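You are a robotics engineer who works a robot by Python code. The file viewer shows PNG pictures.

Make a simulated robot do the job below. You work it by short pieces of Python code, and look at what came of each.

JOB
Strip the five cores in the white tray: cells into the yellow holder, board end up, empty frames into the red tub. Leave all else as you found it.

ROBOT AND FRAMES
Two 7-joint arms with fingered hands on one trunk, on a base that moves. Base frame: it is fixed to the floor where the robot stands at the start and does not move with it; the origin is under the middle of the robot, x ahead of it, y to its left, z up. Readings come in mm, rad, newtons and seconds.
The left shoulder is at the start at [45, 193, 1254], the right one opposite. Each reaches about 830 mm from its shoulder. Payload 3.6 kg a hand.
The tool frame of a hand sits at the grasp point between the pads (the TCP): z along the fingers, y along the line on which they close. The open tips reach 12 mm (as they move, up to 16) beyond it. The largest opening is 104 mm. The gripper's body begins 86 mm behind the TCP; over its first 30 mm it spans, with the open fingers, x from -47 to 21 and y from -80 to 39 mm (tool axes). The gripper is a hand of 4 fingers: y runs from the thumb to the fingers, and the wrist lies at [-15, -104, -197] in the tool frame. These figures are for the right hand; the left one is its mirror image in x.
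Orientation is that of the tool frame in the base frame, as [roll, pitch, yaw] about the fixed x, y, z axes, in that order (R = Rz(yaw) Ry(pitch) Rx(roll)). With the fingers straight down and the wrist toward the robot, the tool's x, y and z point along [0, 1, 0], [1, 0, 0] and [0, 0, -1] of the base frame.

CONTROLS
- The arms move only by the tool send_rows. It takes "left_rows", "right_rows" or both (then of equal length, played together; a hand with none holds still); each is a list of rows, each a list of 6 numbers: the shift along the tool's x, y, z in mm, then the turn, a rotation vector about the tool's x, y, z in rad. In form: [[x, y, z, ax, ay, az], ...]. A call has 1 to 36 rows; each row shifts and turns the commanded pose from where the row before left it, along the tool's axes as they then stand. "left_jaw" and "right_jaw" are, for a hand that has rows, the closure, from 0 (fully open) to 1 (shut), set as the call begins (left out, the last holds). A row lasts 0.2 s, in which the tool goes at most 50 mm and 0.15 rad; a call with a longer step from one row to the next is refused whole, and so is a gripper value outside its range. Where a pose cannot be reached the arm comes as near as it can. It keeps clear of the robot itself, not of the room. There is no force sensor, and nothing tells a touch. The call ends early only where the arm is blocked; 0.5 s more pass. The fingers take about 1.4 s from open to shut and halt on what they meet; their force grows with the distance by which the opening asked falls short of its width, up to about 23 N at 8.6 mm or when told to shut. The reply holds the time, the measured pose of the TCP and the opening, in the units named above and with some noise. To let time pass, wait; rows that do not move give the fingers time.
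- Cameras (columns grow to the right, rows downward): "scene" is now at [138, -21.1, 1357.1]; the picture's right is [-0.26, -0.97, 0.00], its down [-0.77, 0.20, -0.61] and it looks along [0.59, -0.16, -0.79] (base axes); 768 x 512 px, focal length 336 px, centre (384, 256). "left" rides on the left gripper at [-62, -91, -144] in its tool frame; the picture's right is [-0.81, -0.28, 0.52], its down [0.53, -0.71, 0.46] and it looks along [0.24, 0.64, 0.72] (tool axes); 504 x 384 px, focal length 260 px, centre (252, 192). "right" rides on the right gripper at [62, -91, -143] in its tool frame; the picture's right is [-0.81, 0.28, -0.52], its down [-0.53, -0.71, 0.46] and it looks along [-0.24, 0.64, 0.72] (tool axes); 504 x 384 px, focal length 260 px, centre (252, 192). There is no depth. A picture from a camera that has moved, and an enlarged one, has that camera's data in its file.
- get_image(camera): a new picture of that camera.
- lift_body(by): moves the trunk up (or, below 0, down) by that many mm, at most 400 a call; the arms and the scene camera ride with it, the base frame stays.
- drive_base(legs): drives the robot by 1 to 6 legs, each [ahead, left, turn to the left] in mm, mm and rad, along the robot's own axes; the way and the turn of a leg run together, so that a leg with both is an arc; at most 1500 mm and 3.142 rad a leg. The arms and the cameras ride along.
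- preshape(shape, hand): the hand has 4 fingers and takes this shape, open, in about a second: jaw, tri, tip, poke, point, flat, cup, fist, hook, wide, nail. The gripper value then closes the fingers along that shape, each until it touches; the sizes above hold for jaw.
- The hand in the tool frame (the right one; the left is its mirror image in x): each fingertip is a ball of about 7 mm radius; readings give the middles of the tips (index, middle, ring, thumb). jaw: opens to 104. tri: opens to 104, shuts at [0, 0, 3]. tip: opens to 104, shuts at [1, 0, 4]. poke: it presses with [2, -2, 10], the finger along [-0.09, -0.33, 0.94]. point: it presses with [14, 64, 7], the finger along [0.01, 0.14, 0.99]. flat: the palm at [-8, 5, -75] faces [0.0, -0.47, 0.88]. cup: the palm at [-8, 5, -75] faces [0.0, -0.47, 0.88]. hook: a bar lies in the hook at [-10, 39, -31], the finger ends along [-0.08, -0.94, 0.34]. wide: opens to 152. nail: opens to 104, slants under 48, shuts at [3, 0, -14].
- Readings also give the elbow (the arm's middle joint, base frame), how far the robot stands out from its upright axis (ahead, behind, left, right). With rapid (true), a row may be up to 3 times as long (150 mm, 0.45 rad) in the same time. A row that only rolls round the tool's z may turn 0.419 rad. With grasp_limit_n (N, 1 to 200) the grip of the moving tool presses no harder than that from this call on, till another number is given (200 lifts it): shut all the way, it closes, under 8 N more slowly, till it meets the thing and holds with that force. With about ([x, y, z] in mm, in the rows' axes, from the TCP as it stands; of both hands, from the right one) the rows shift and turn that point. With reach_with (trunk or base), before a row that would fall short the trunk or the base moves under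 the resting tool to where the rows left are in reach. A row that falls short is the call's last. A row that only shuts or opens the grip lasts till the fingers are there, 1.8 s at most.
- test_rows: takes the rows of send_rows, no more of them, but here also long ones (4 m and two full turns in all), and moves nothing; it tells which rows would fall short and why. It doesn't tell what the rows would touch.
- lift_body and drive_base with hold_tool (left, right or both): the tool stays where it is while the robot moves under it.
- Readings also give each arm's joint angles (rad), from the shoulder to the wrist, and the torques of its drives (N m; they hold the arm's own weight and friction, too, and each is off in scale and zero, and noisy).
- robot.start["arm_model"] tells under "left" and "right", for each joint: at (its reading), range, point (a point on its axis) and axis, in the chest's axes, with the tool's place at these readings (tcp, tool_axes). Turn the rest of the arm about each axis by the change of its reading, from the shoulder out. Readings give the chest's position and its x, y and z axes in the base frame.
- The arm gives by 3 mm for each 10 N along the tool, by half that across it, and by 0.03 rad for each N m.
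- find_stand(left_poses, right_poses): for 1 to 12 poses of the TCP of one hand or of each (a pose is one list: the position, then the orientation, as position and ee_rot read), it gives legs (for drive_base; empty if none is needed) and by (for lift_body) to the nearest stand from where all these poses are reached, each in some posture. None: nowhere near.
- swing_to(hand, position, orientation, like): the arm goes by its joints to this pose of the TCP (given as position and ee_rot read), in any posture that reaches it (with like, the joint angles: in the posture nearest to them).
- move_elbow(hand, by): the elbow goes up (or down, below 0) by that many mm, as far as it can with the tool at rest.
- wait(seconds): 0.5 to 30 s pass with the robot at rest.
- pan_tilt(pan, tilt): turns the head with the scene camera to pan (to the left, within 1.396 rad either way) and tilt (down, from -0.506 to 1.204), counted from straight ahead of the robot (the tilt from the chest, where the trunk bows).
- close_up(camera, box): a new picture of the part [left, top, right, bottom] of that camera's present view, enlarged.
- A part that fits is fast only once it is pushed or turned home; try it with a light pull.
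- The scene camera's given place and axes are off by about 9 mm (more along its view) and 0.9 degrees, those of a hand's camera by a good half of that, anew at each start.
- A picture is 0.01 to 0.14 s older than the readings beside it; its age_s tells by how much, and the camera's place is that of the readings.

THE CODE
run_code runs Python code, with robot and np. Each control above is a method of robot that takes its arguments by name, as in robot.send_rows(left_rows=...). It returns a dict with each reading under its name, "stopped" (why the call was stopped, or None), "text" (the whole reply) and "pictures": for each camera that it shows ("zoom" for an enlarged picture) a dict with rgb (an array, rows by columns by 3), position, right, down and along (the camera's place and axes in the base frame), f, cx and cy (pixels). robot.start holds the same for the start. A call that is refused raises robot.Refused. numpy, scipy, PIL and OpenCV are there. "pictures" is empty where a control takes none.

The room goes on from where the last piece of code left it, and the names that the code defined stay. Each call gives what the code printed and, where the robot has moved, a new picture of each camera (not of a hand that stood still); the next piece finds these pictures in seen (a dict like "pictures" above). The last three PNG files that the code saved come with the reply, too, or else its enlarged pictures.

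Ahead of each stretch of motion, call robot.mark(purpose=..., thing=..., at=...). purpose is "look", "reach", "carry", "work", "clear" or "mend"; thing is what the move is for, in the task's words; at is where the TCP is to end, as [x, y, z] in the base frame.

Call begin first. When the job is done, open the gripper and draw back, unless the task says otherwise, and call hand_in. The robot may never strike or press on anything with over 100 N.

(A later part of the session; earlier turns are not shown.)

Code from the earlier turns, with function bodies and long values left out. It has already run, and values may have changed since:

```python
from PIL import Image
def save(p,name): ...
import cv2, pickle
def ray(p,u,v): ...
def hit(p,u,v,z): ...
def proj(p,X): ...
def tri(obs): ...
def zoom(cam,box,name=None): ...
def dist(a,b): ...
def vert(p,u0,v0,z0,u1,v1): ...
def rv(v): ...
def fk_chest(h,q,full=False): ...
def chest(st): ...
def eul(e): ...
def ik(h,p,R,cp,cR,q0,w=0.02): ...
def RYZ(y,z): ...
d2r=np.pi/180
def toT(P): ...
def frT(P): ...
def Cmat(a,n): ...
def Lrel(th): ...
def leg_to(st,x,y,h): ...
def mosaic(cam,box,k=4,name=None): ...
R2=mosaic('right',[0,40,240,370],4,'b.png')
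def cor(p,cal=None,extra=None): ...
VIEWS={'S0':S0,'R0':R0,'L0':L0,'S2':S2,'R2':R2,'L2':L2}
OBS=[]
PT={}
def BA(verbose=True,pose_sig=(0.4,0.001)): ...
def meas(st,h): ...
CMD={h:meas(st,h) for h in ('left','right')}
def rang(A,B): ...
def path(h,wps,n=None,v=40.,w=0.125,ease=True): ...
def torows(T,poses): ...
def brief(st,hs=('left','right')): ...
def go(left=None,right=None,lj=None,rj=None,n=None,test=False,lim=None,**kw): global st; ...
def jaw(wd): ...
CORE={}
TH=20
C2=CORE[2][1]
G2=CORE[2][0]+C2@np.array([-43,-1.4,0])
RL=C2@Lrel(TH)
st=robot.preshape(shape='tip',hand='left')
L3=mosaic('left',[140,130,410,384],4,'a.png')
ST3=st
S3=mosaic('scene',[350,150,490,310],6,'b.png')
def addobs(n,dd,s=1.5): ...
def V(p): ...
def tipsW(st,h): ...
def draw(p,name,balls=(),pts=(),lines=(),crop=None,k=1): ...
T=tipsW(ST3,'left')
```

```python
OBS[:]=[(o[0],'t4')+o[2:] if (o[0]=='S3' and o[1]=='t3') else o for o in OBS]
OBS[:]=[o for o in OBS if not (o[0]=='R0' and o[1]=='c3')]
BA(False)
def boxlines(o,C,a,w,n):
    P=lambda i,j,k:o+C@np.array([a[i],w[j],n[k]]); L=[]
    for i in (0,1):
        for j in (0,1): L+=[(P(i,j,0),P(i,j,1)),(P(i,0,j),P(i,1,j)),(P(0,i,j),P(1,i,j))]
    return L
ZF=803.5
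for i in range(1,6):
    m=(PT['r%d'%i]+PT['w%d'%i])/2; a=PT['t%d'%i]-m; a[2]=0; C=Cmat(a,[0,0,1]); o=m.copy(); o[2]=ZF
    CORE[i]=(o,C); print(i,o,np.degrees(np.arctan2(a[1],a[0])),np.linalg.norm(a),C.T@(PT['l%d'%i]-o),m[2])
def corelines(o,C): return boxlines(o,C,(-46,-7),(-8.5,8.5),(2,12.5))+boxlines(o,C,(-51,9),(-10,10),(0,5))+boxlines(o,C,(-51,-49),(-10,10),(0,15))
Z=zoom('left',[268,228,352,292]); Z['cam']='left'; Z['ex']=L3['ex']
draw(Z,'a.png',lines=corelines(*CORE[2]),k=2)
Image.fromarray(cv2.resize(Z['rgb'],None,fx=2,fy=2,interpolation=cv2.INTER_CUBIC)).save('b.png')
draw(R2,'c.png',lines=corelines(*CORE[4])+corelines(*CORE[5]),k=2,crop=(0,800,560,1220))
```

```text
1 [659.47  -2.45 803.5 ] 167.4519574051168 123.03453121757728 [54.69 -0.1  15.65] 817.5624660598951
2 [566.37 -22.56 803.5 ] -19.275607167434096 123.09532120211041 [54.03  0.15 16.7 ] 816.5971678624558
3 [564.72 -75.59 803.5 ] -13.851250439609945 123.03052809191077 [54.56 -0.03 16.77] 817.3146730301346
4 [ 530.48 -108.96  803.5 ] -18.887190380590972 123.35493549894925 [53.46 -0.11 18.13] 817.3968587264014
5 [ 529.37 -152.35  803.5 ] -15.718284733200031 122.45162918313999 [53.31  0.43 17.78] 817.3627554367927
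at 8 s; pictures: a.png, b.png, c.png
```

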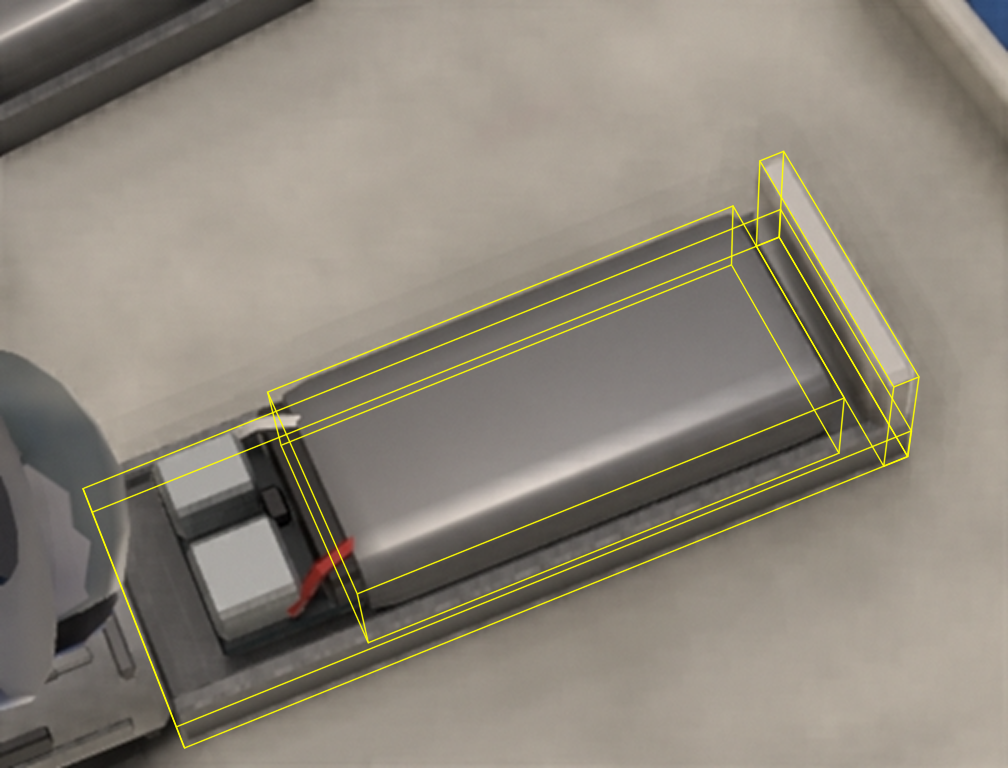

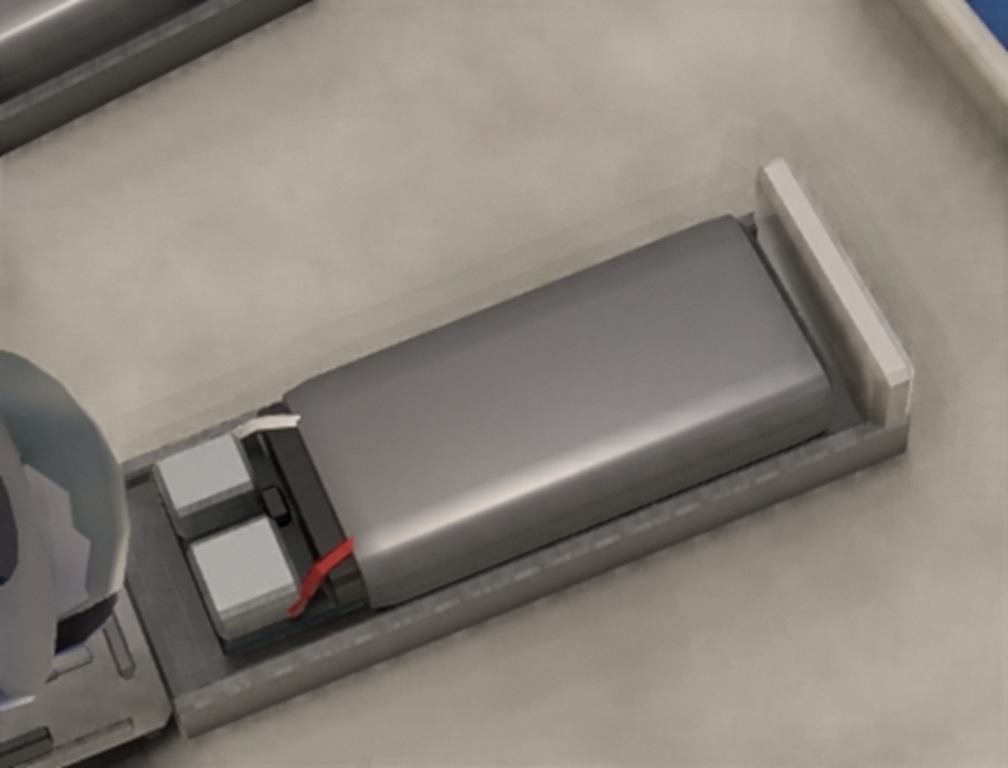

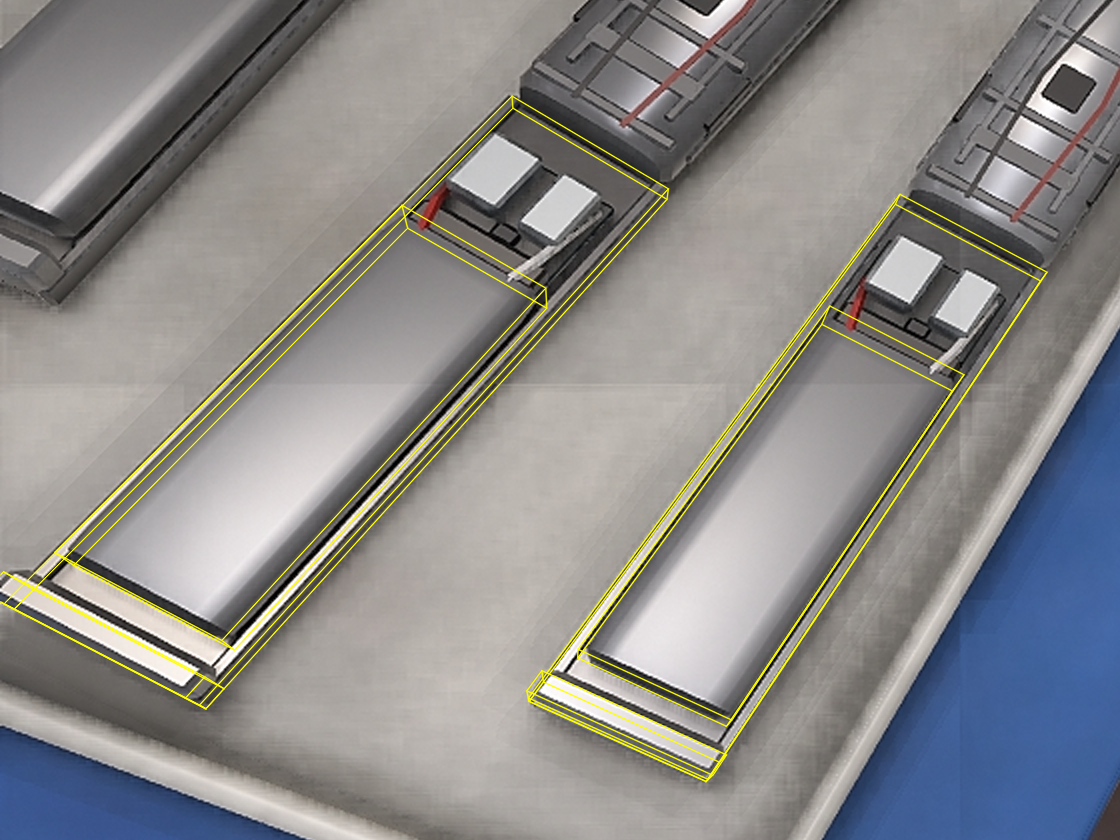

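```python
def hit_tool(p,u,v,st_,h,ax,val):
    P,R=meas(st_,h); o,d=ray(V(p),u,v); o=R.T@(o-P); d=R.T@d; return o+d*(val-o[ax])/d[ax]
for n,(u,v,x) in dict(iDIP=(494,628,-7),iPIP=(537,568,-9),iMCP=(548,412,-10),tDIP=(234,526,-7),mDIP=(403,497,4),mlow=(403,521,4),itip=(454,637,0.7),ttip=(272,576,0)).items(): print(n,hit_tool(S3,u,v,ST3,'left',0,x))
# pinch frame of the left hand in its tool frame (from the tips)
def pinch(tips):
    i,t=np.array(tips[0]),np.array(tips[3]); return (i+t)/2,RYZ(i-t,[0,0,1]) if False else RYZ2(i-t)
def RYZ2(y):
    y=y/np.linalg.norm(y); z=np.array([0,0,1.])-y*y[2]; z/=np.linalg.norm(z); return np.stack([np.cross(y,z),y,z],1)
PL=pinch([[1.0,15,4.4],0,0,[0,-15.6,3.5]])
def tool_from_pinch(P,R,pf=PL): Rt=R@pf[1].T; return P-Rt@pf[0],Rt
TH=30; APIN=-15.0; NPIN=11.8
def cellgrasp(i,up=0,th=None):
    o,C=CORE[i]; return tool_from_pinch(o+C@np.array([APIN,0,NPIN+up]),C@Lrel(TH if th is None else th))
print(cellgrasp(2))
go(left=[cellgrasp(2,22)],lj=jaw(28))
L4=mosaic('left',[170,150,330,310],4); ST4=st; print(st['left_fingertips'])
draw(L4,'a.png',[(t,7) for t in tipsW(st,'left')[[0,3]]],list(PT.values()),k=1.5)
S4=mosaic('scene',[370,210,460,320],6)
draw(S4,'b.png',[(t,7) for t in tipsW(st,'left')[[0,3]]],list(PT.values()),k=1.5)
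R4=mosaic('right',[0,100,120,290],4)
draw(R4,'c.png',[(t,7) for t in tipsW(st,'left')[[0,3]]],list(PT.values()),k=1.5)
```

```text
iDIP [-7.   33.04 -7.69]
iPIP [ -9.    38.41 -31.39]
iMCP [-10.    30.45 -75.5 ]
tDIP [ -7.   -34.06 -15.01]
mDIP [  4.     3.24 -29.68]
mlow [  4.     4.64 -22.51]
itip [ 0.7  24.24  6.11]
ttip [ -0.   -23.62   3.62]
(array([553.61, -18.27, 818.98]), array([[ 0.81, -0.34, -0.48],
       [-0.32, -0.94,  0.14],
       [-0.5 ,  0.04, -0.87]]))
t 9.3 stopped None
left [555.1 -19.3 840.4] err [ 1.49 -1.03 -0.58] [-0.04 -0.19 -0.07] w 29.8 q [ 0.82  0.27 -0.63  1.42  1.33 -1.73 -0.84] tq [13.54 -0.77  4.45  5.24  0.93 -0.01 -0.17]
[[0.4, 20.6, 4.0], [8.5, -4.2, -47.1], [24.8, -6.7, -55.0], [0.5, -22.2, 3.4]]
at 9 s; pictures: scene, left, a.png, b.png, c.png
```

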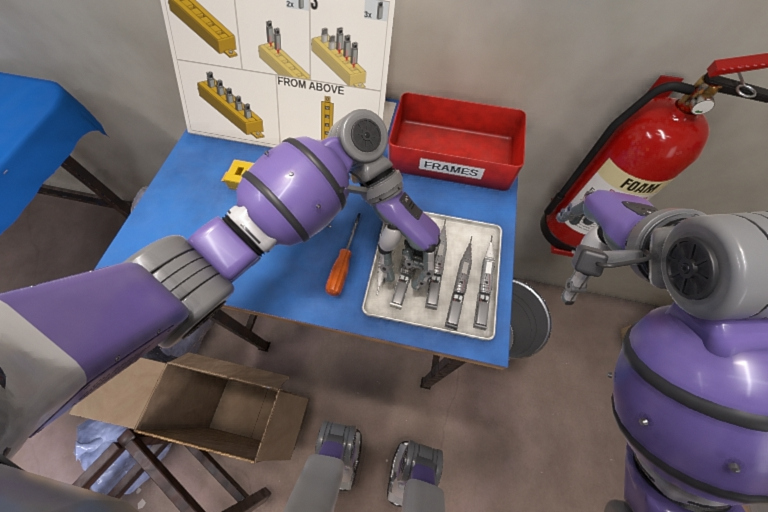

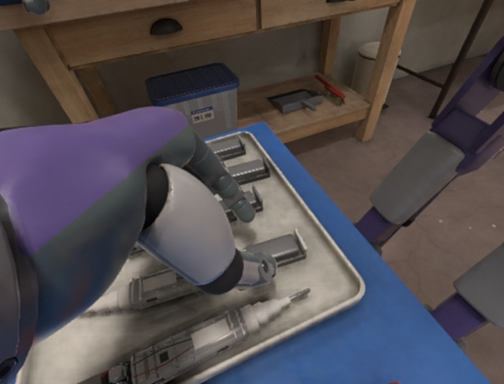

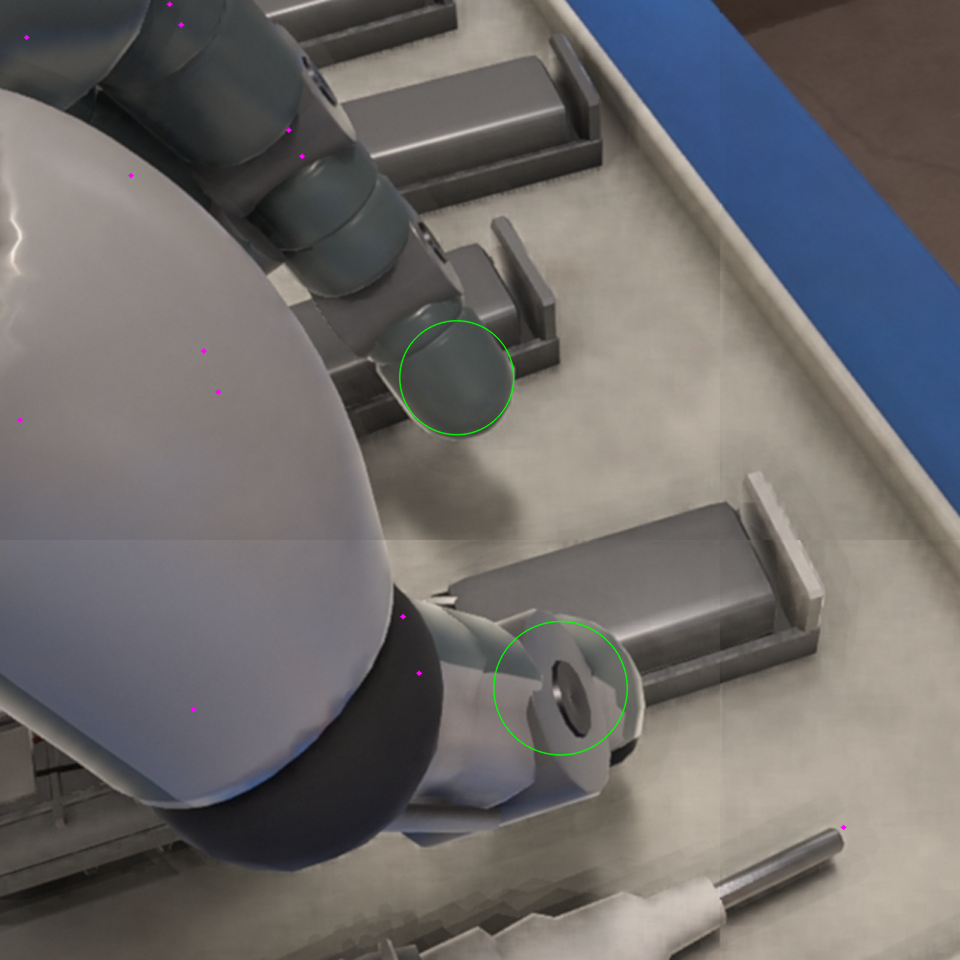

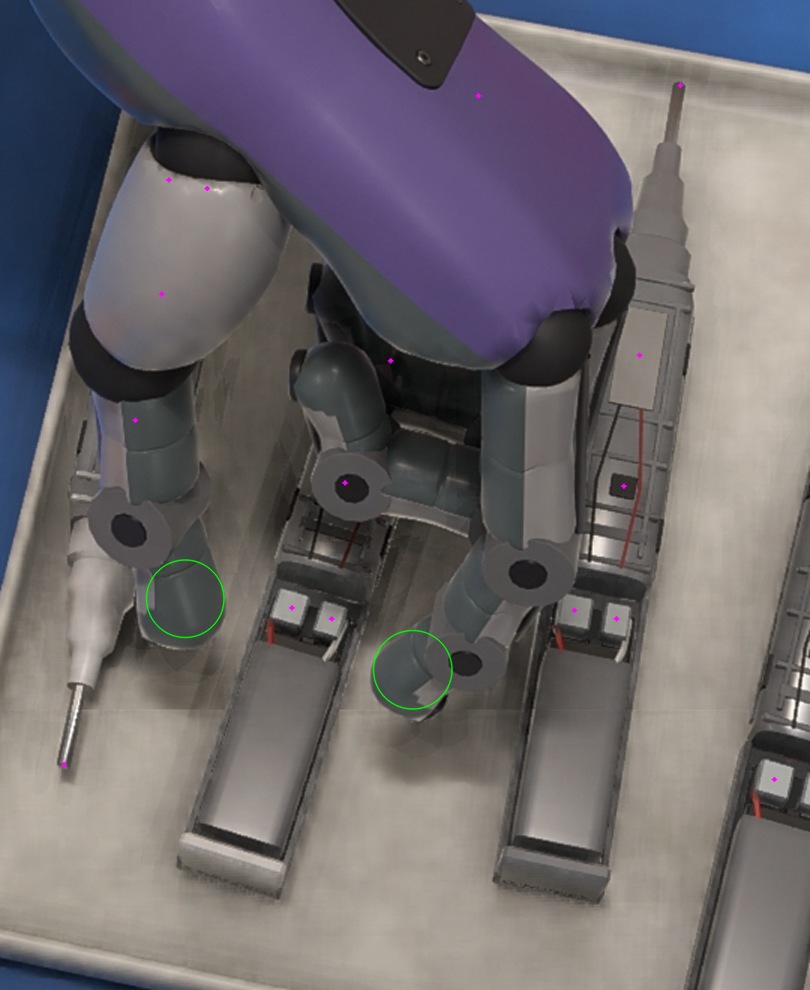

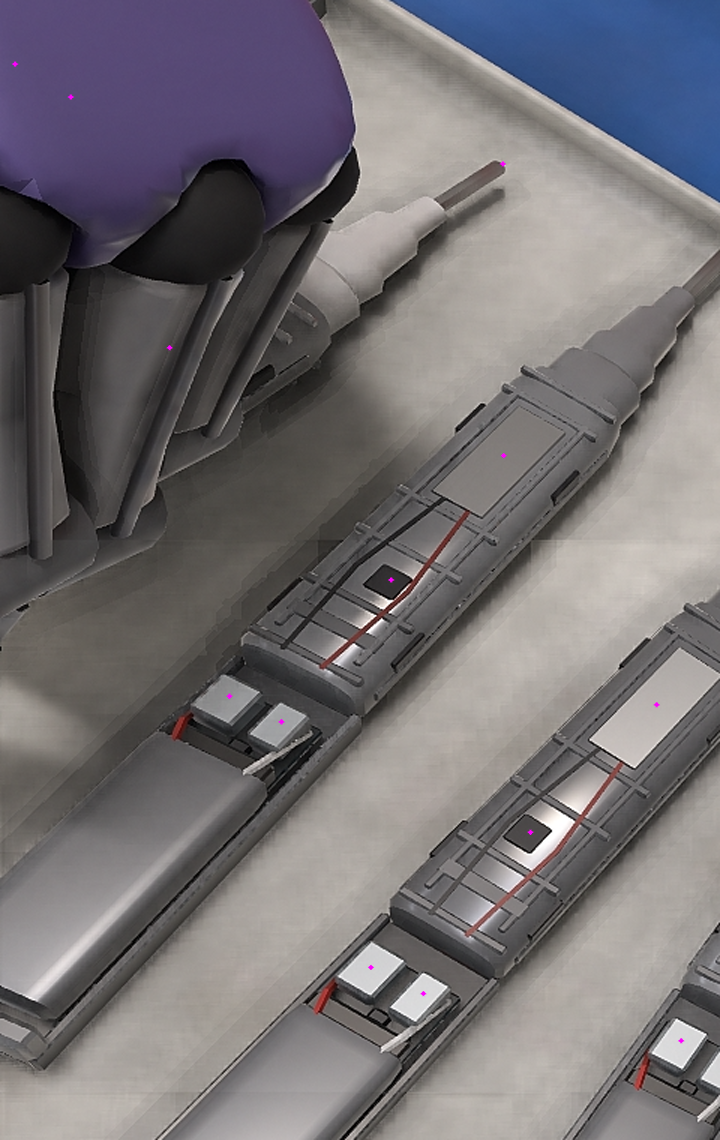

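```python
L4b=mosaic('left',[60,200,330,384],4)
draw(L4b,'a.png',pts=[]); 
for k in ('t1','c1','l1','r1','w1','t2'): print(k,proj(V(L4b),PT[k]))
for j in range(3):
    r=robot.get_image(camera='left'); print(r['pictures']['left']['position'], r.get('left_position'))
```

```text
t1 [1001.89  351.07]
c1 [425.39 611.62]
l1 [612.16 520.95]
r1 [235.12 677.05]
w1 [238.83 733.  ]
t2 [  7.06 456.91]
[604.7  66.6 991.4] None
[604.7  66.6 991.4] None
[604.7  66.6 991.4] None
at 9 s; pictures: a.png
```

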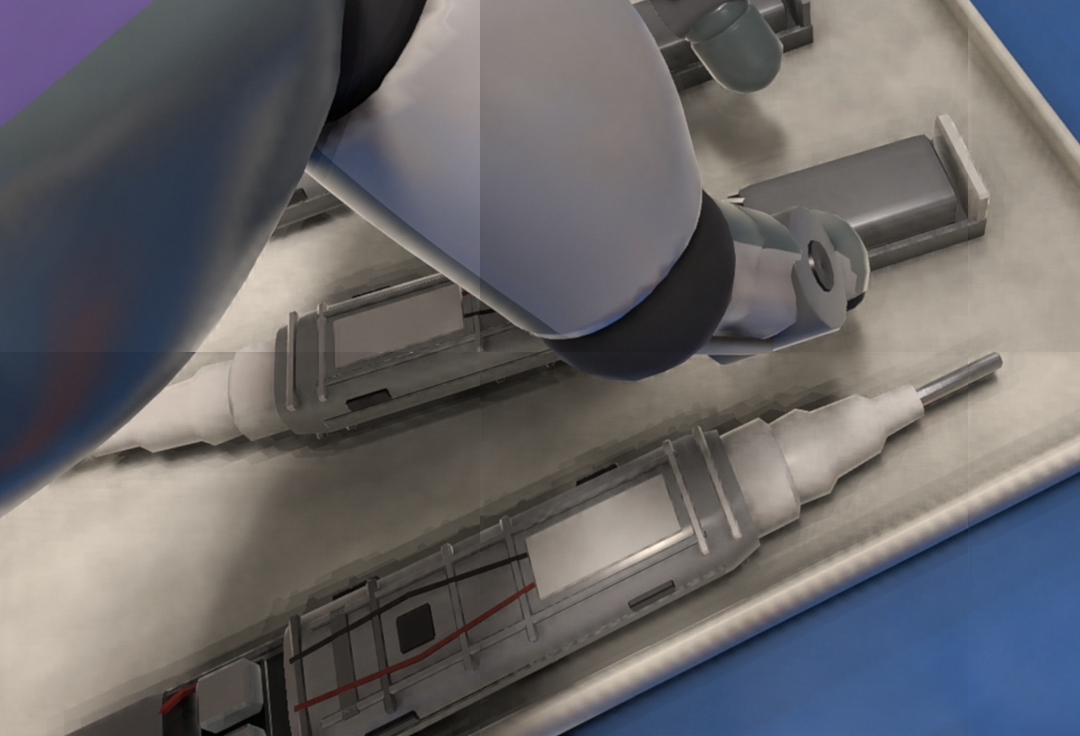

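```python
VIEWS.update(L4b=L4b)
addobs('L4b',dict(t1=(999,359),c1=(416,627),l1=(603,536),r1=(229,694),l2=(399,325)))
BA()
```

```text
scene [ 6.52 -2.54  7.47] [-0.63  0.37 -0.33] sd [2.12 2.17 2.07] [0.19 0.2  0.15]
left [0.17 5.53 4.85] [-0.19  0.05  0.36] sd [1.03 1.6  1.44] [0.14 0.16 0.13]
right [-2.01 -0.74 -1.72] [-0.32 -0.69  0.03] sd [1.81 1.58 1.49] [0.2  0.22 0.17]
L0 rms 0.7 max 1.7 t1 [ 0.13 -0.01  0.04] [0.   0.01 0.01]
L2 rms 0.74 max 2.2 l1 [-0.12  0.07 -0.02] [0.01 0.01 0.02]
L3 rms 0.62 max 1.7 r1 [-0.23  0.43 -0.29] [-0.05 -0.05 -0.04]
L4b rms 0.9 max 1.6 r1 [ 0.22 -0.43  0.31] [0.03 0.02 0.02]
R0 rms 0.73 max 1.5 l3 [-0.25  0.11  0.06] [-0.02 -0.04 -0.02]
R2 rms 0.8 max 2.9 l2 [ 0.21 -0.13 -0.07] [0.01 0.02 0.02]
S0 rms 0.61 max 1.5 l5 [-0.01  0.04  0.04] [-0.03 -0.   -0.01]
S2 rms 0.71 max 1.7 w3 [-0.    0.08 -0.18] [-0.    0.01  0.  ]
S3 rms 1.04 max 4.7 c5 [ 0.05 -0.14  0.15] [ 0.02 -0.    0.01]
F1 [793.33 -61.82 852.41] [1.46 0.98 2.6 ]
F2 [ 764.18 -178.03  853.57] [1.32 1.13 2.54]
F3 [ 764.9  -178.94  824.93] [1.4  1.16 2.65]
F4 [793.3  -61.93 825.04] [1.52 0.99 2.7 ]
c1 [633.67   3.98 816.24] [0.57 0.72 2.29]
c2 [592.1  -29.71 816.14] [0.58 0.69 2.26]
c3 [590.3  -82.78 816.19] [0.77 0.72 2.33]
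c4 [ 555.81 -116.66  816.7 ] [0.75 0.73 2.32]
c5 [ 554.28 -158.92  817.9 ] [0.94 0.83 2.61]
l1 [606.32   9.87 815.93] [0.54 0.7  2.27]
l2 [617.87 -39.94 816.67] [0.59 0.72 2.22]
l3 [617.86 -88.38 817.05] [0.65 0.76 2.3 ]
l4 [ 581.13 -126.08  818.49] [0.89 0.78 2.53]
l5 [ 580.93 -166.13  818.1 ] [0.95 0.87 2.51]
r1 [659.15  -5.88 812.94] [0.63 0.76 2.26]
r2 [567.75 -18.55 813.3 ] [0.55 0.68 2.33]
r3 [565.78 -71.43 814.05] [0.62 0.7  2.26]
r4 [ 531.52 -104.83  814.6 ] [0.65 0.71 2.29]
r5 [ 530.26 -148.28  814.42] [0.7  0.78 2.35]
t1 [539.17  24.65 808.88] [0.57 0.64 2.19]
t2 [682.76 -62.88 809.01] [0.73 0.81 2.34]
t3 [ 684.38 -104.75  809.23] [0.78 0.85 2.35]
t4 [ 647.4  -148.62  808.95] [0.79 0.85 2.33]
t5 [ 647.39 -185.26  809.88] [1.46 0.98 2.82]
w1 [659.98   1.79 815.63] [0.73 0.82 2.72]
w2 [565.13 -25.84 813.86] [0.55 0.68 2.33]
w3 [563.81 -79.11 814.36] [0.63 0.71 2.27]
w4 [ 529.59 -112.49  813.82] [0.66 0.72 2.3 ]
w5 [ 528.68 -155.95  813.69] [0.72 0.8  2.37]
at 9 s; pictures: none, as the robot has not moved
```

```python
L4['ex']=L4b['ex']; S4['ex']=S3['ex']
for nm,obs,s_,j in (('i3',[(V(L3),421,321),(V(S3),454,637)],ST3,0),('i4',[(V(L4),305,254.5),(V(S4),274,451)],ST4,0),('t4',[(V(L4),383,465),(V(S4),122,404.5)],ST4,3)):
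    X,e=tri(obs); p,R=meas(s_,'left'); print(nm,X,e,X-tipsW(s_,'left')[j],R.T@(X-p),s_['left_fingertips'][j])
Z=zoom('left',[222,180,306,296]); Z['cam']='left'; Z['ex']=L4b['ex']
draw(Z,'a.png',[(t,7) for t in tipsW(st,'left')[[0,3]]],k=2)
Z2=zoom('scene',[380,255,440,300]); Z2['cam']='scene'; Z2['ex']=S3['ex']
draw(Z2,'b.png',[(t,7) for t in tipsW(st,'left')[[0,3]]],list(PT.values()),k=1.5)
```

```text
i3 [570.67 -49.78 888.79] [0.7, 0.7] [-1.09 -1.05 -3.31] [ 1.2  24.27  7.54] [0.7, 22.9, 4.2]
i4 [545.04 -37.55 835.4 ] [0.0, 0.0] [-1.39  0.65 -2.18] [ 0.15 20.37  6.64] [0.4, 20.6, 4.0]
t4 [559.53   2.96 834.13] [0.5, 0.5] [-1.98  1.13 -2.16] [ -0.39 -22.67   6.37] [0.5, -22.2, 3.4]
at 9 s; pictures: a.png, b.png
```

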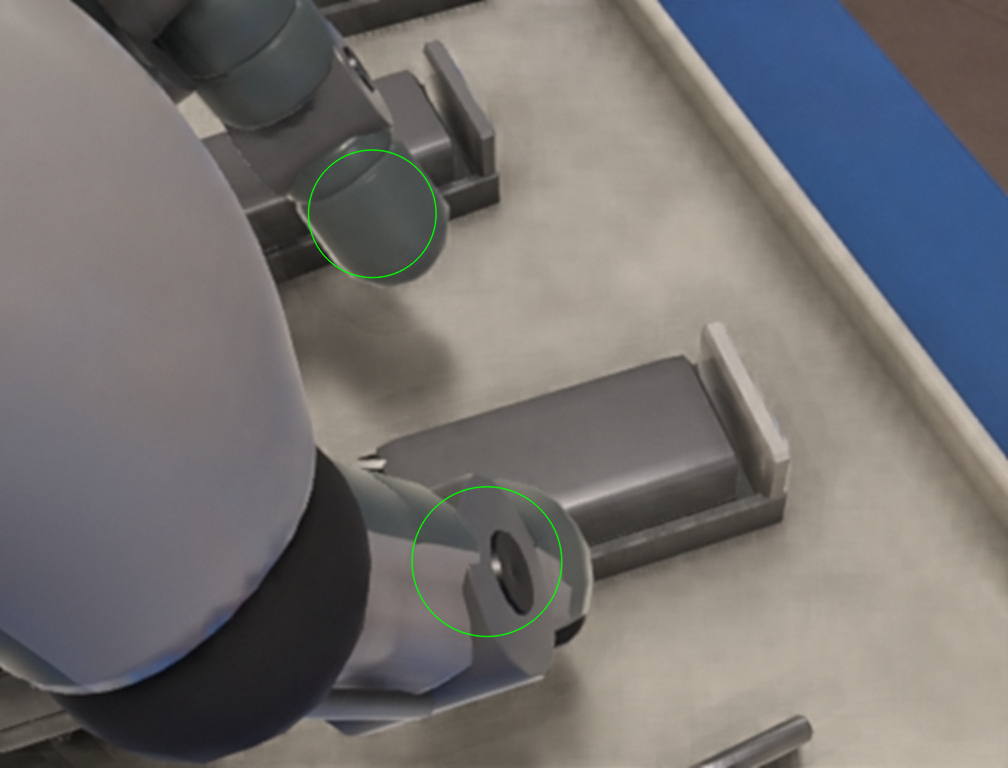

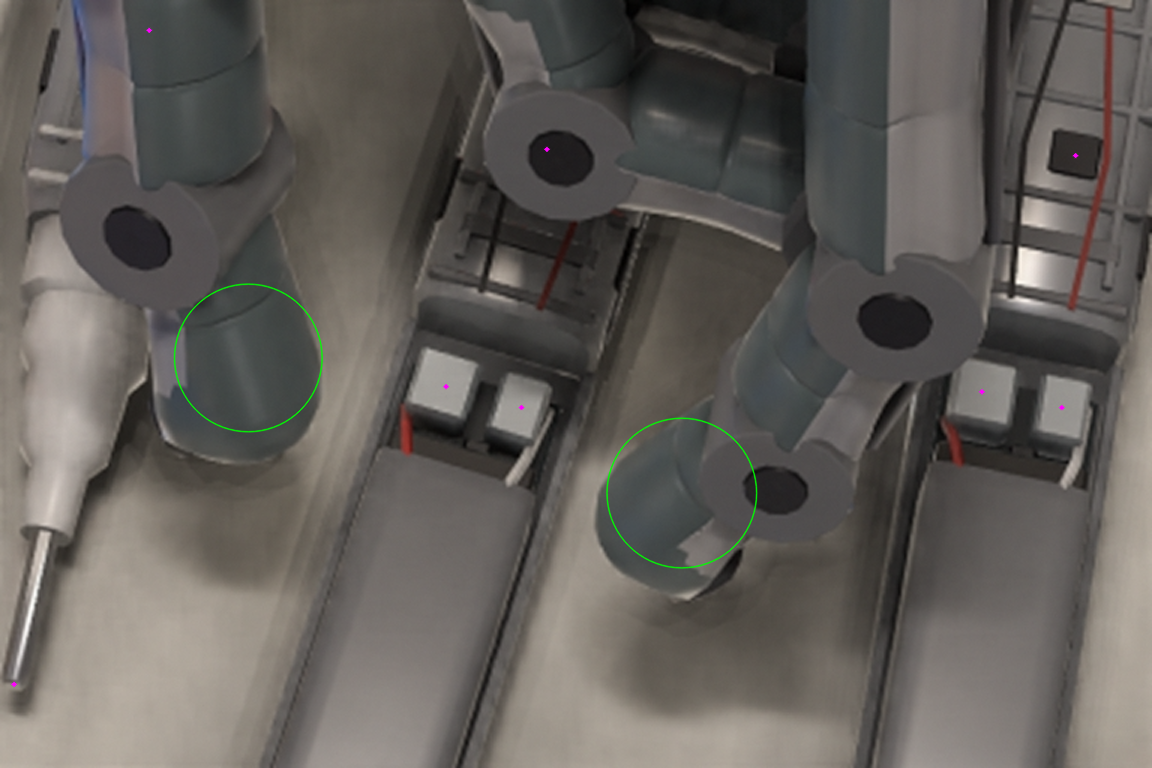

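```python
ZF=800.4
def setcores():
    for i in range(1,6):
        m=(PT['r%d'%i]+PT['w%d'%i])/2; a=PT['t%d'%i]-m; a[2]=0; C=Cmat(a,[0,0,1]); o=m.copy(); o[2]=ZF; CORE[i]=(o,C)
setcores()
PL=(np.array([0,-0.7,6.5]),RYZ2(np.array([0.7,30,0.4])))
def tool_from_pinch(P,R,pf=None):
    pf=pf or PL; Rt=R@pf[1].T; return P-Rt@pf[0],Rt
def comp(h,T):
    p,R=meas(st,h); return (T[0]-(p-CMD[h][0]),CMD[h][1]@R.T@T[1])
NPIN=11.6
T=cellgrasp(2); print(T[0],meas(st,'left')[0])
go(left=[comp('left',T)],v=12)
print(meas(st,'left')[0]-T[0])
def look(n1='a.png',n2='b.png',box2=None,k=2,lines=()):
    Z=zoom('left',[215,180,341,296]); Z['cam']='left'; draw(Z,n1,k=k,lines=lines)
    p,R=meas(st,'left'); sc=robot.get_image(camera='scene')['pictures']['scene']; sc['cam']='scene'; u=proj(cor(sc),p)
    Z2=zoom('scene',box2 or [u[0]-48,u[1]-32,u[0]+48,u[1]+32]); Z2['cam']='scene'; draw(Z2,n2,k=1.5,lines=lines)
    return Z,Z2
Z,Z2=look()
```

```text
[555.13 -18.89 817.64] [555.1 -19.3 840.4]
t 10.4 stopped None
left [555.4 -17.7 817.3] err [ 1.76  0.17 -0.93] [-0.11  0.01 -0.14] w 29.8 q [ 0.82  0.25 -0.65  1.34  1.31 -1.7  -0.89] tq [12.7  -0.93  4.1   5.79  0.73  0.04 -0.14]
[ 0.27  1.19 -0.34]
at 10 s; pictures: scene, left, a.png, b.png
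```

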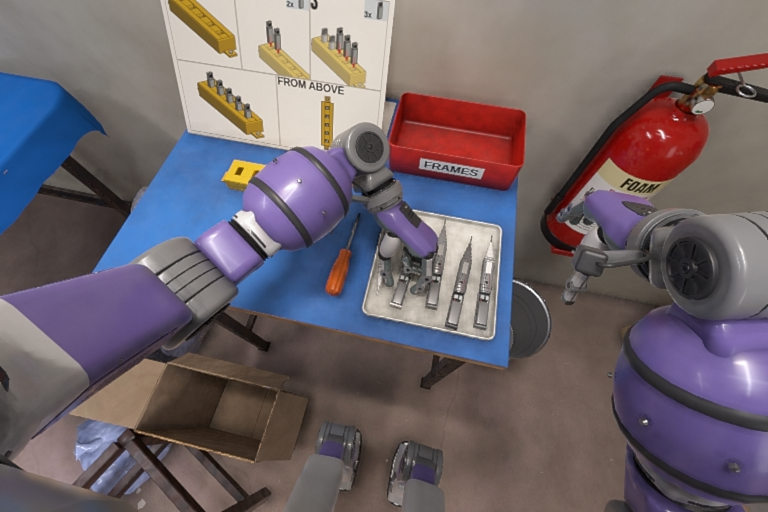

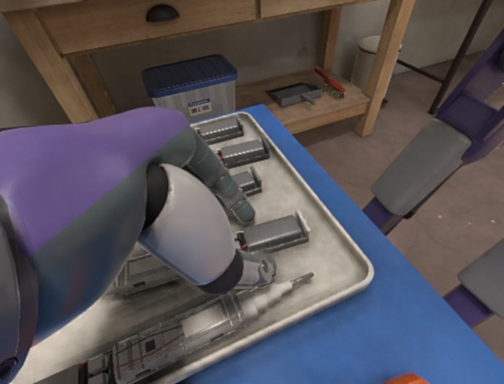

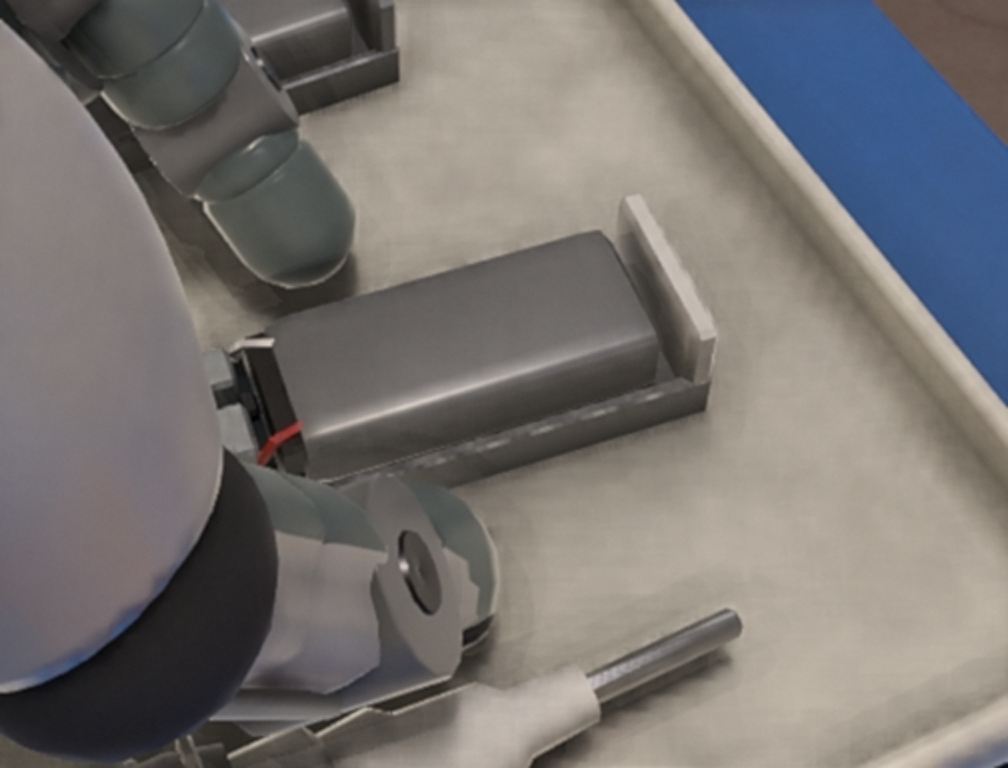

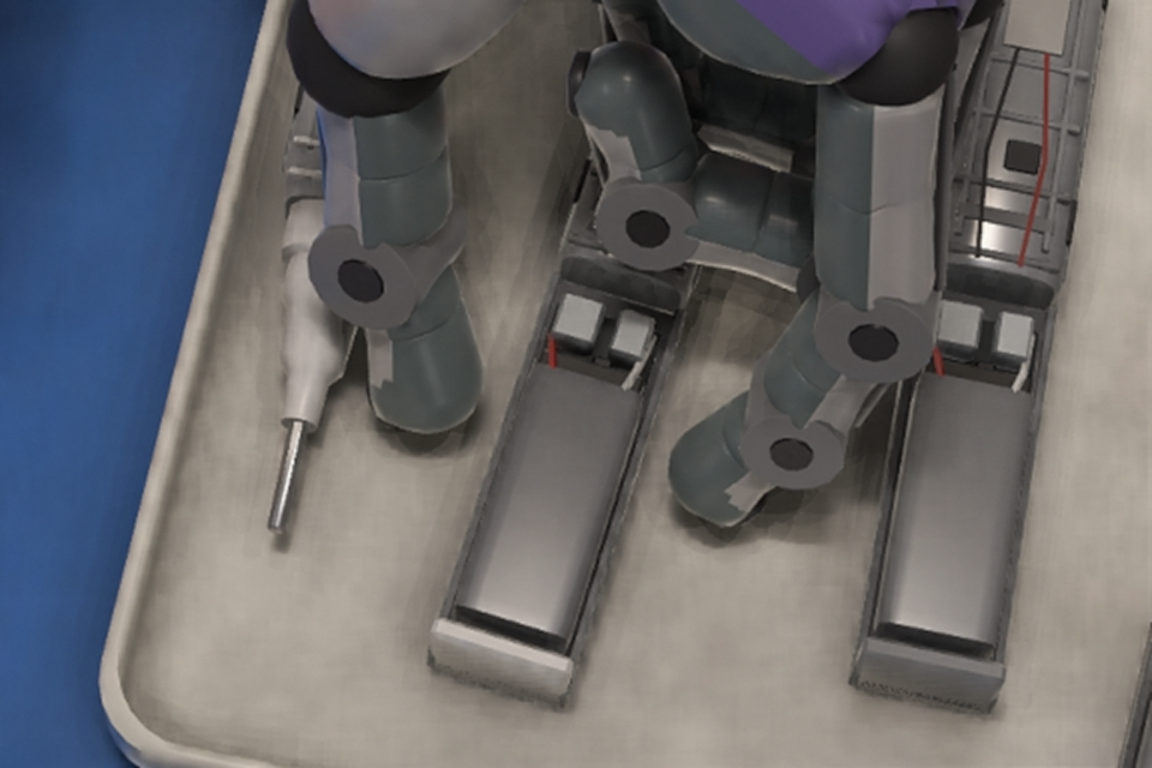

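```python
def grip(h,j,lim=None):
    global st
    a={h+'_rows':[[0,0,0,0,0,0]],h+'_jaw':float(j)}
    if lim: a['grasp_limit_n']=lim
    st=robot.send_rows(**a); brief(st,[h]); print(st[h+'_fingertips'])
grip('left',1,12)
Z,Z2=look()
```

```text
t 11.9 stopped None
left [555.5 -17.7 817.5] err [ 1.86  0.17 -0.73] [-0.27 -0.11 -0.08] w 15.6 q [ 0.82  0.25 -0.65  1.34  1.31 -1.7  -0.89] tq [12.72 -0.3   3.93  5.76  0.78  0.04 -0.17]
[[-1.0, 13.1, 4.1], [9.1, -3.9, -51.2], [25.1, -6.8, -59.2], [-0.7, -14.0, 2.9]]
at 12 s; pictures: scene, left, a.png, b.png
```

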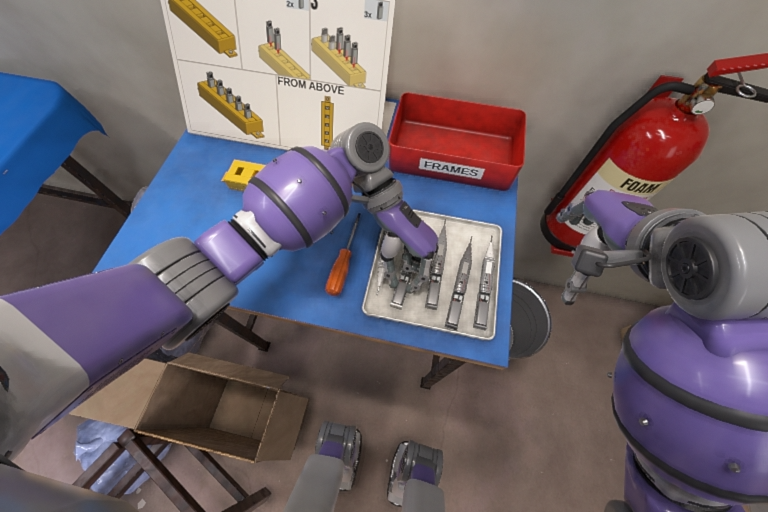

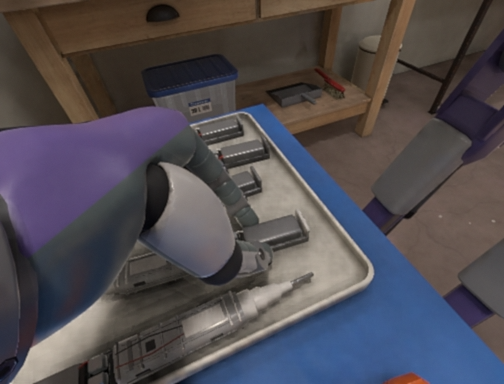

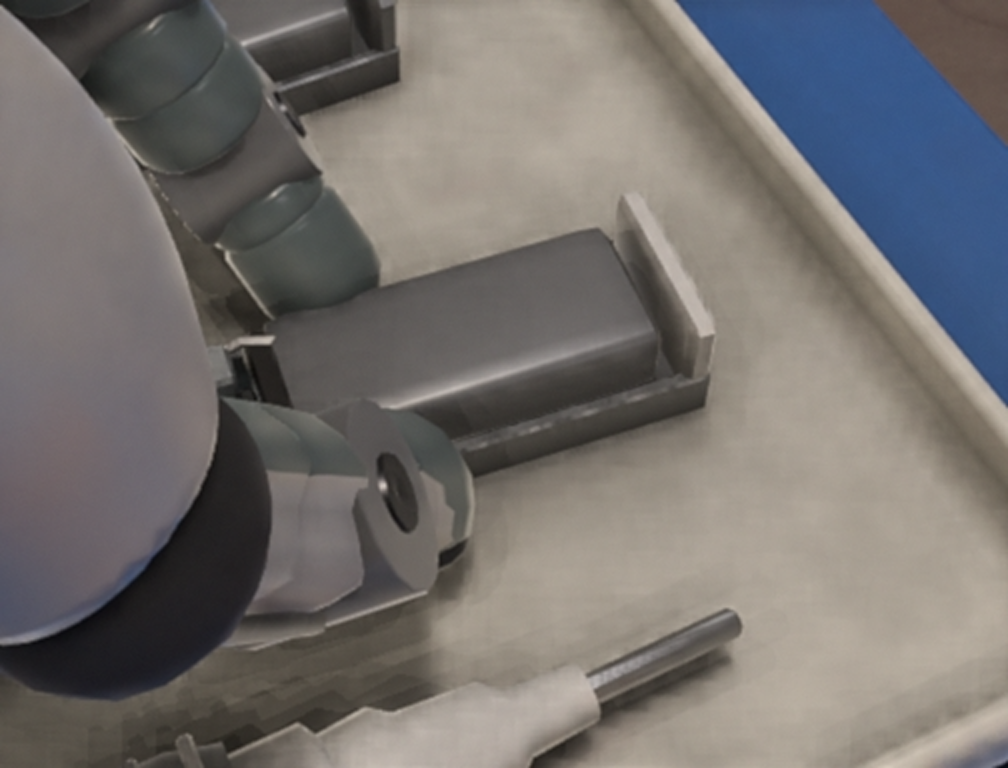

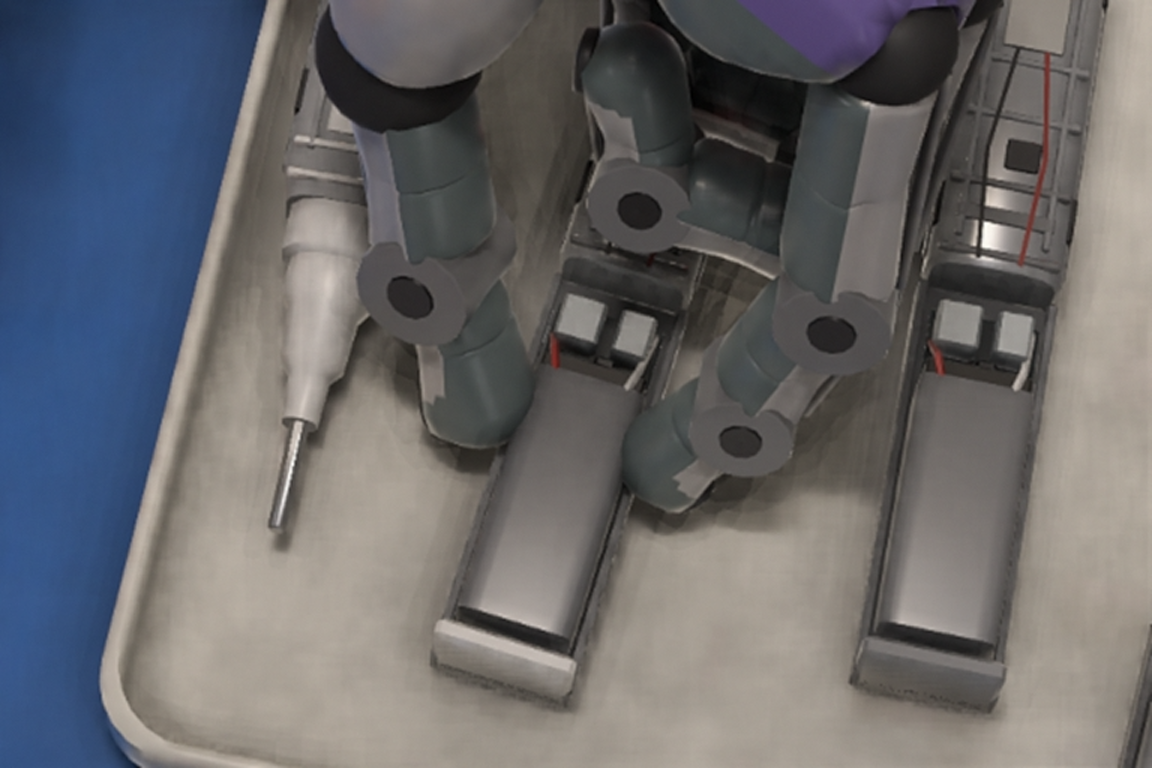

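```python
robot.mark(purpose="work",thing="lift the cell out of its frame",at=[float(v) for v in CMD['left'][0]+[0,0,15]])
go(left=[(CMD['left'][0]+[0,0,15],CMD['left'][1])],v=6)
Z,Z2=look()
```

```text
t 13.0 stopped None
left [555.3 -19.3 831.6] err [ 1.66 -1.43 -1.63] [-0.27 -0.11 -0.08] w 16.8 q [ 0.83  0.26 -0.64  1.38  1.32 -1.72 -0.85] tq [13.61 -0.01  4.58  5.56  0.93  0.01 -0.16]
at 13 s; pictures: scene, left, a.png, b.png
```

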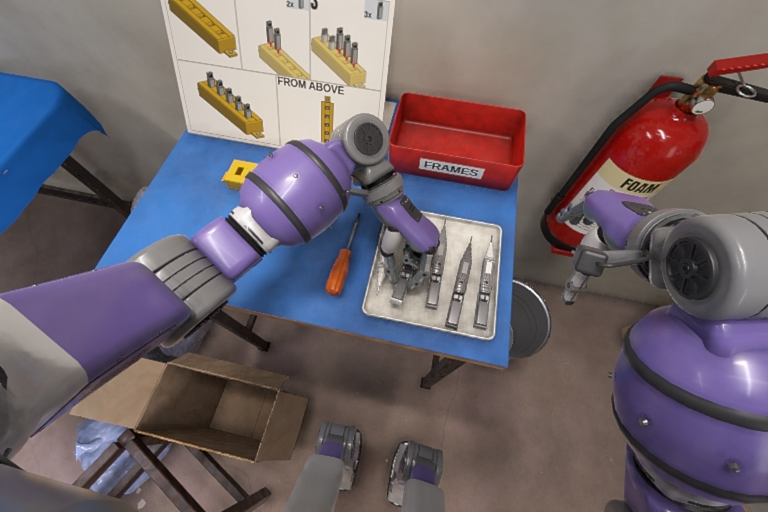

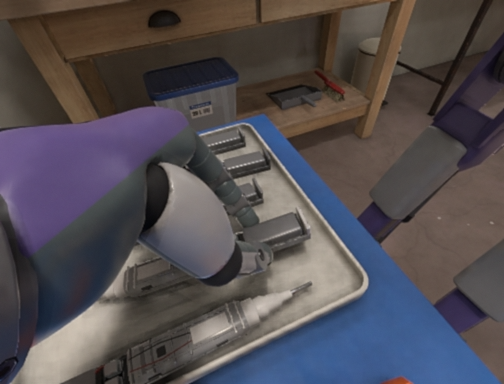

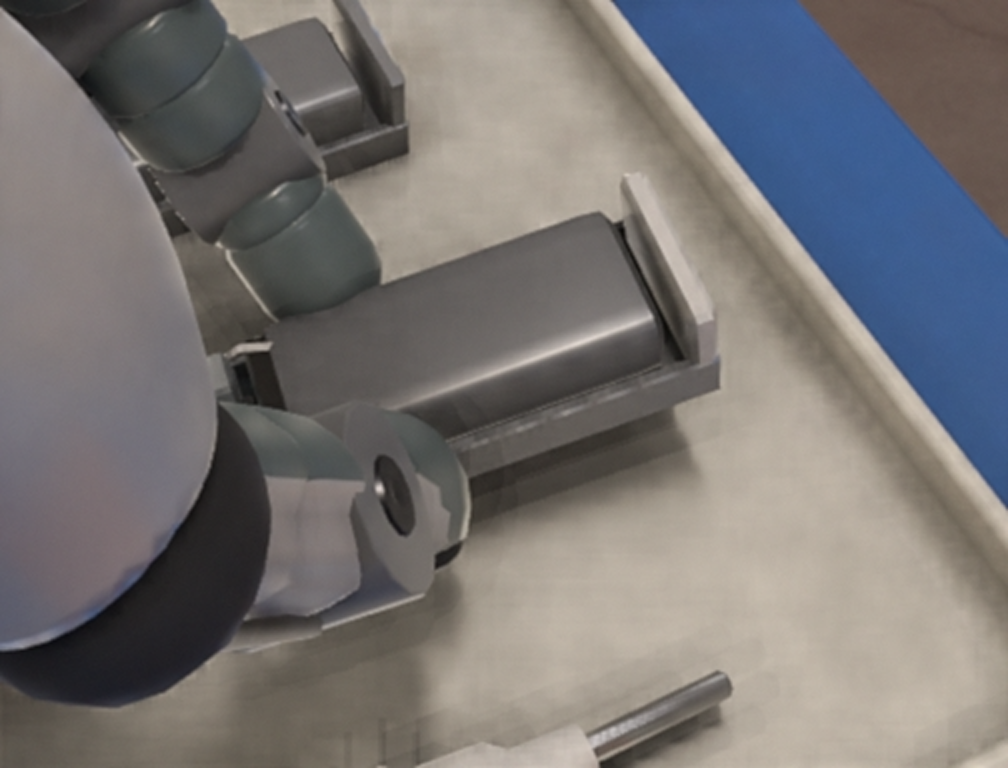

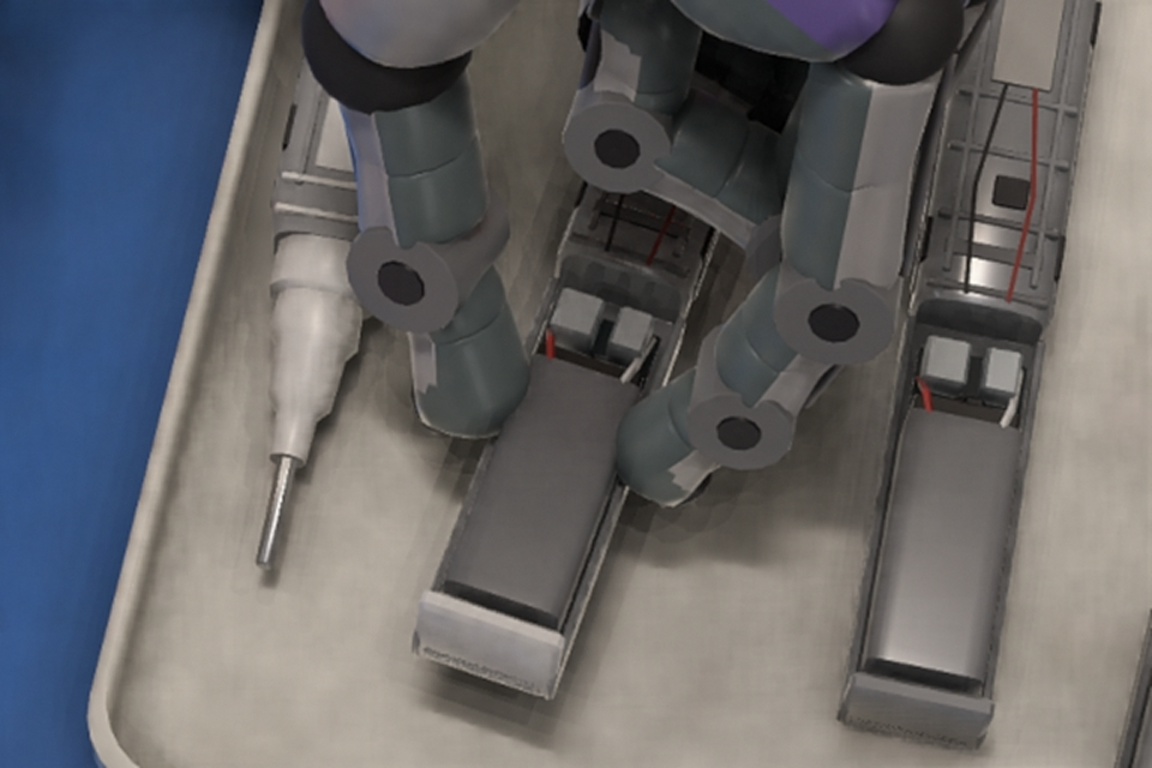

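```python
cp,cR=chest(st)
def Rrel(th): return RYZ([0,1,0],[-np.sin(th*d2r),0,-np.cos(th*d2r)])
PR=(np.array([0,0,6.0]),np.eye(3))
AFR=58; NFR=10.3; THR=14
def framegrasp(i,back=0,th=None,a=None):
    o,C=CORE[i]; p,R=tool_from_pinch(o+C@np.array([AFR if a is None else a,0,NFR]),C@Rrel(THR if th is None else th),PR); return p-R[:,2]*back,R
for i in (2,3,4,5):
    for th in (0,14,30):
        q,e,m,el=ik('right',*framegrasp(i,0,th),cp,cR,st['right_joint angles']); print(i,th,q,round(e,1),round(m,2),el)
go(right=[framegrasp(2,70)],test=True)
print(st['left_fingertips'])
```

```text
2 0 [ 0.85  0.39 -0.86  1.64  1.04 -1.18 -0.72] 0.0 0.79 [ 349.12 -287.39 1002.9 ]
2 14 [ 1.02  0.37 -1.    1.39  1.36 -1.21 -0.74] 0.0 0.77 [ 389.56 -290.87 1031.27]
2 30 [ 1.18  0.28 -1.13  1.02  1.71 -1.31 -0.85] 0.0 0.68 [ 431.43 -269.   1057.11]
3 0 [ 0.9   0.49 -0.87  1.58  1.22 -1.2  -0.91] 0.0 0.81 [ 348.59 -316.91 1020.83]
3 14 [ 1.1   0.45 -1.06  1.32  1.53 -1.24 -0.92] 0.0 0.77 [ 394.13 -314.9  1052.11]
3 30 [ 1.26  0.3  -1.23  0.89  1.83 -1.39 -1.03] 0.0 0.62 [ 441.63 -279.56 1076.08]
4 0 [ 0.75  0.61 -0.75  1.74  1.19 -1.19 -0.86] 0.0 0.77 [ 298.57 -342.31 1016.88]
4 14 [ 0.97  0.61 -0.96  1.51  1.5  -1.22 -0.86] 0.0 0.78 [ 344.55 -349.89 1045.46]
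4 30 [ 1.15  0.51 -1.15  1.16  1.81 -1.34 -0.93] 0.0 0.67 [ 392.58 -332.18 1065.86]
5 0 [ 0.78  0.69 -0.75  1.68  1.33 -1.2  -1.01] 0.0 0.81 [ 296.88 -361.93 1033.41]
5 14 [ 1.03  0.67 -1.01  1.43  1.61 -1.25 -1.01] 0.0 0.76 [ 346.27 -365.37 1062.49]
5 30 [ 1.21  0.54 -1.22  1.06  1.89 -1.4  -1.08] 0.0 0.6 [ 399.31 -340.04 1080.62]
14 rows every row is in reach
right fingertips at the last pose, as now bent (base frame): [[652.0, 9.0, 883.0], [668.0, 5.0, 878.0], [684.0, -1.0, 878.0], [619.0, -103.0, 883.0]]
[[-1.1, 13.0, 3.5], [8.3, -3.0, -57.6], [25.1, -5.1, -65.5], [0.0, -13.9, 2.8]]
at 13 s; pictures: scene
```

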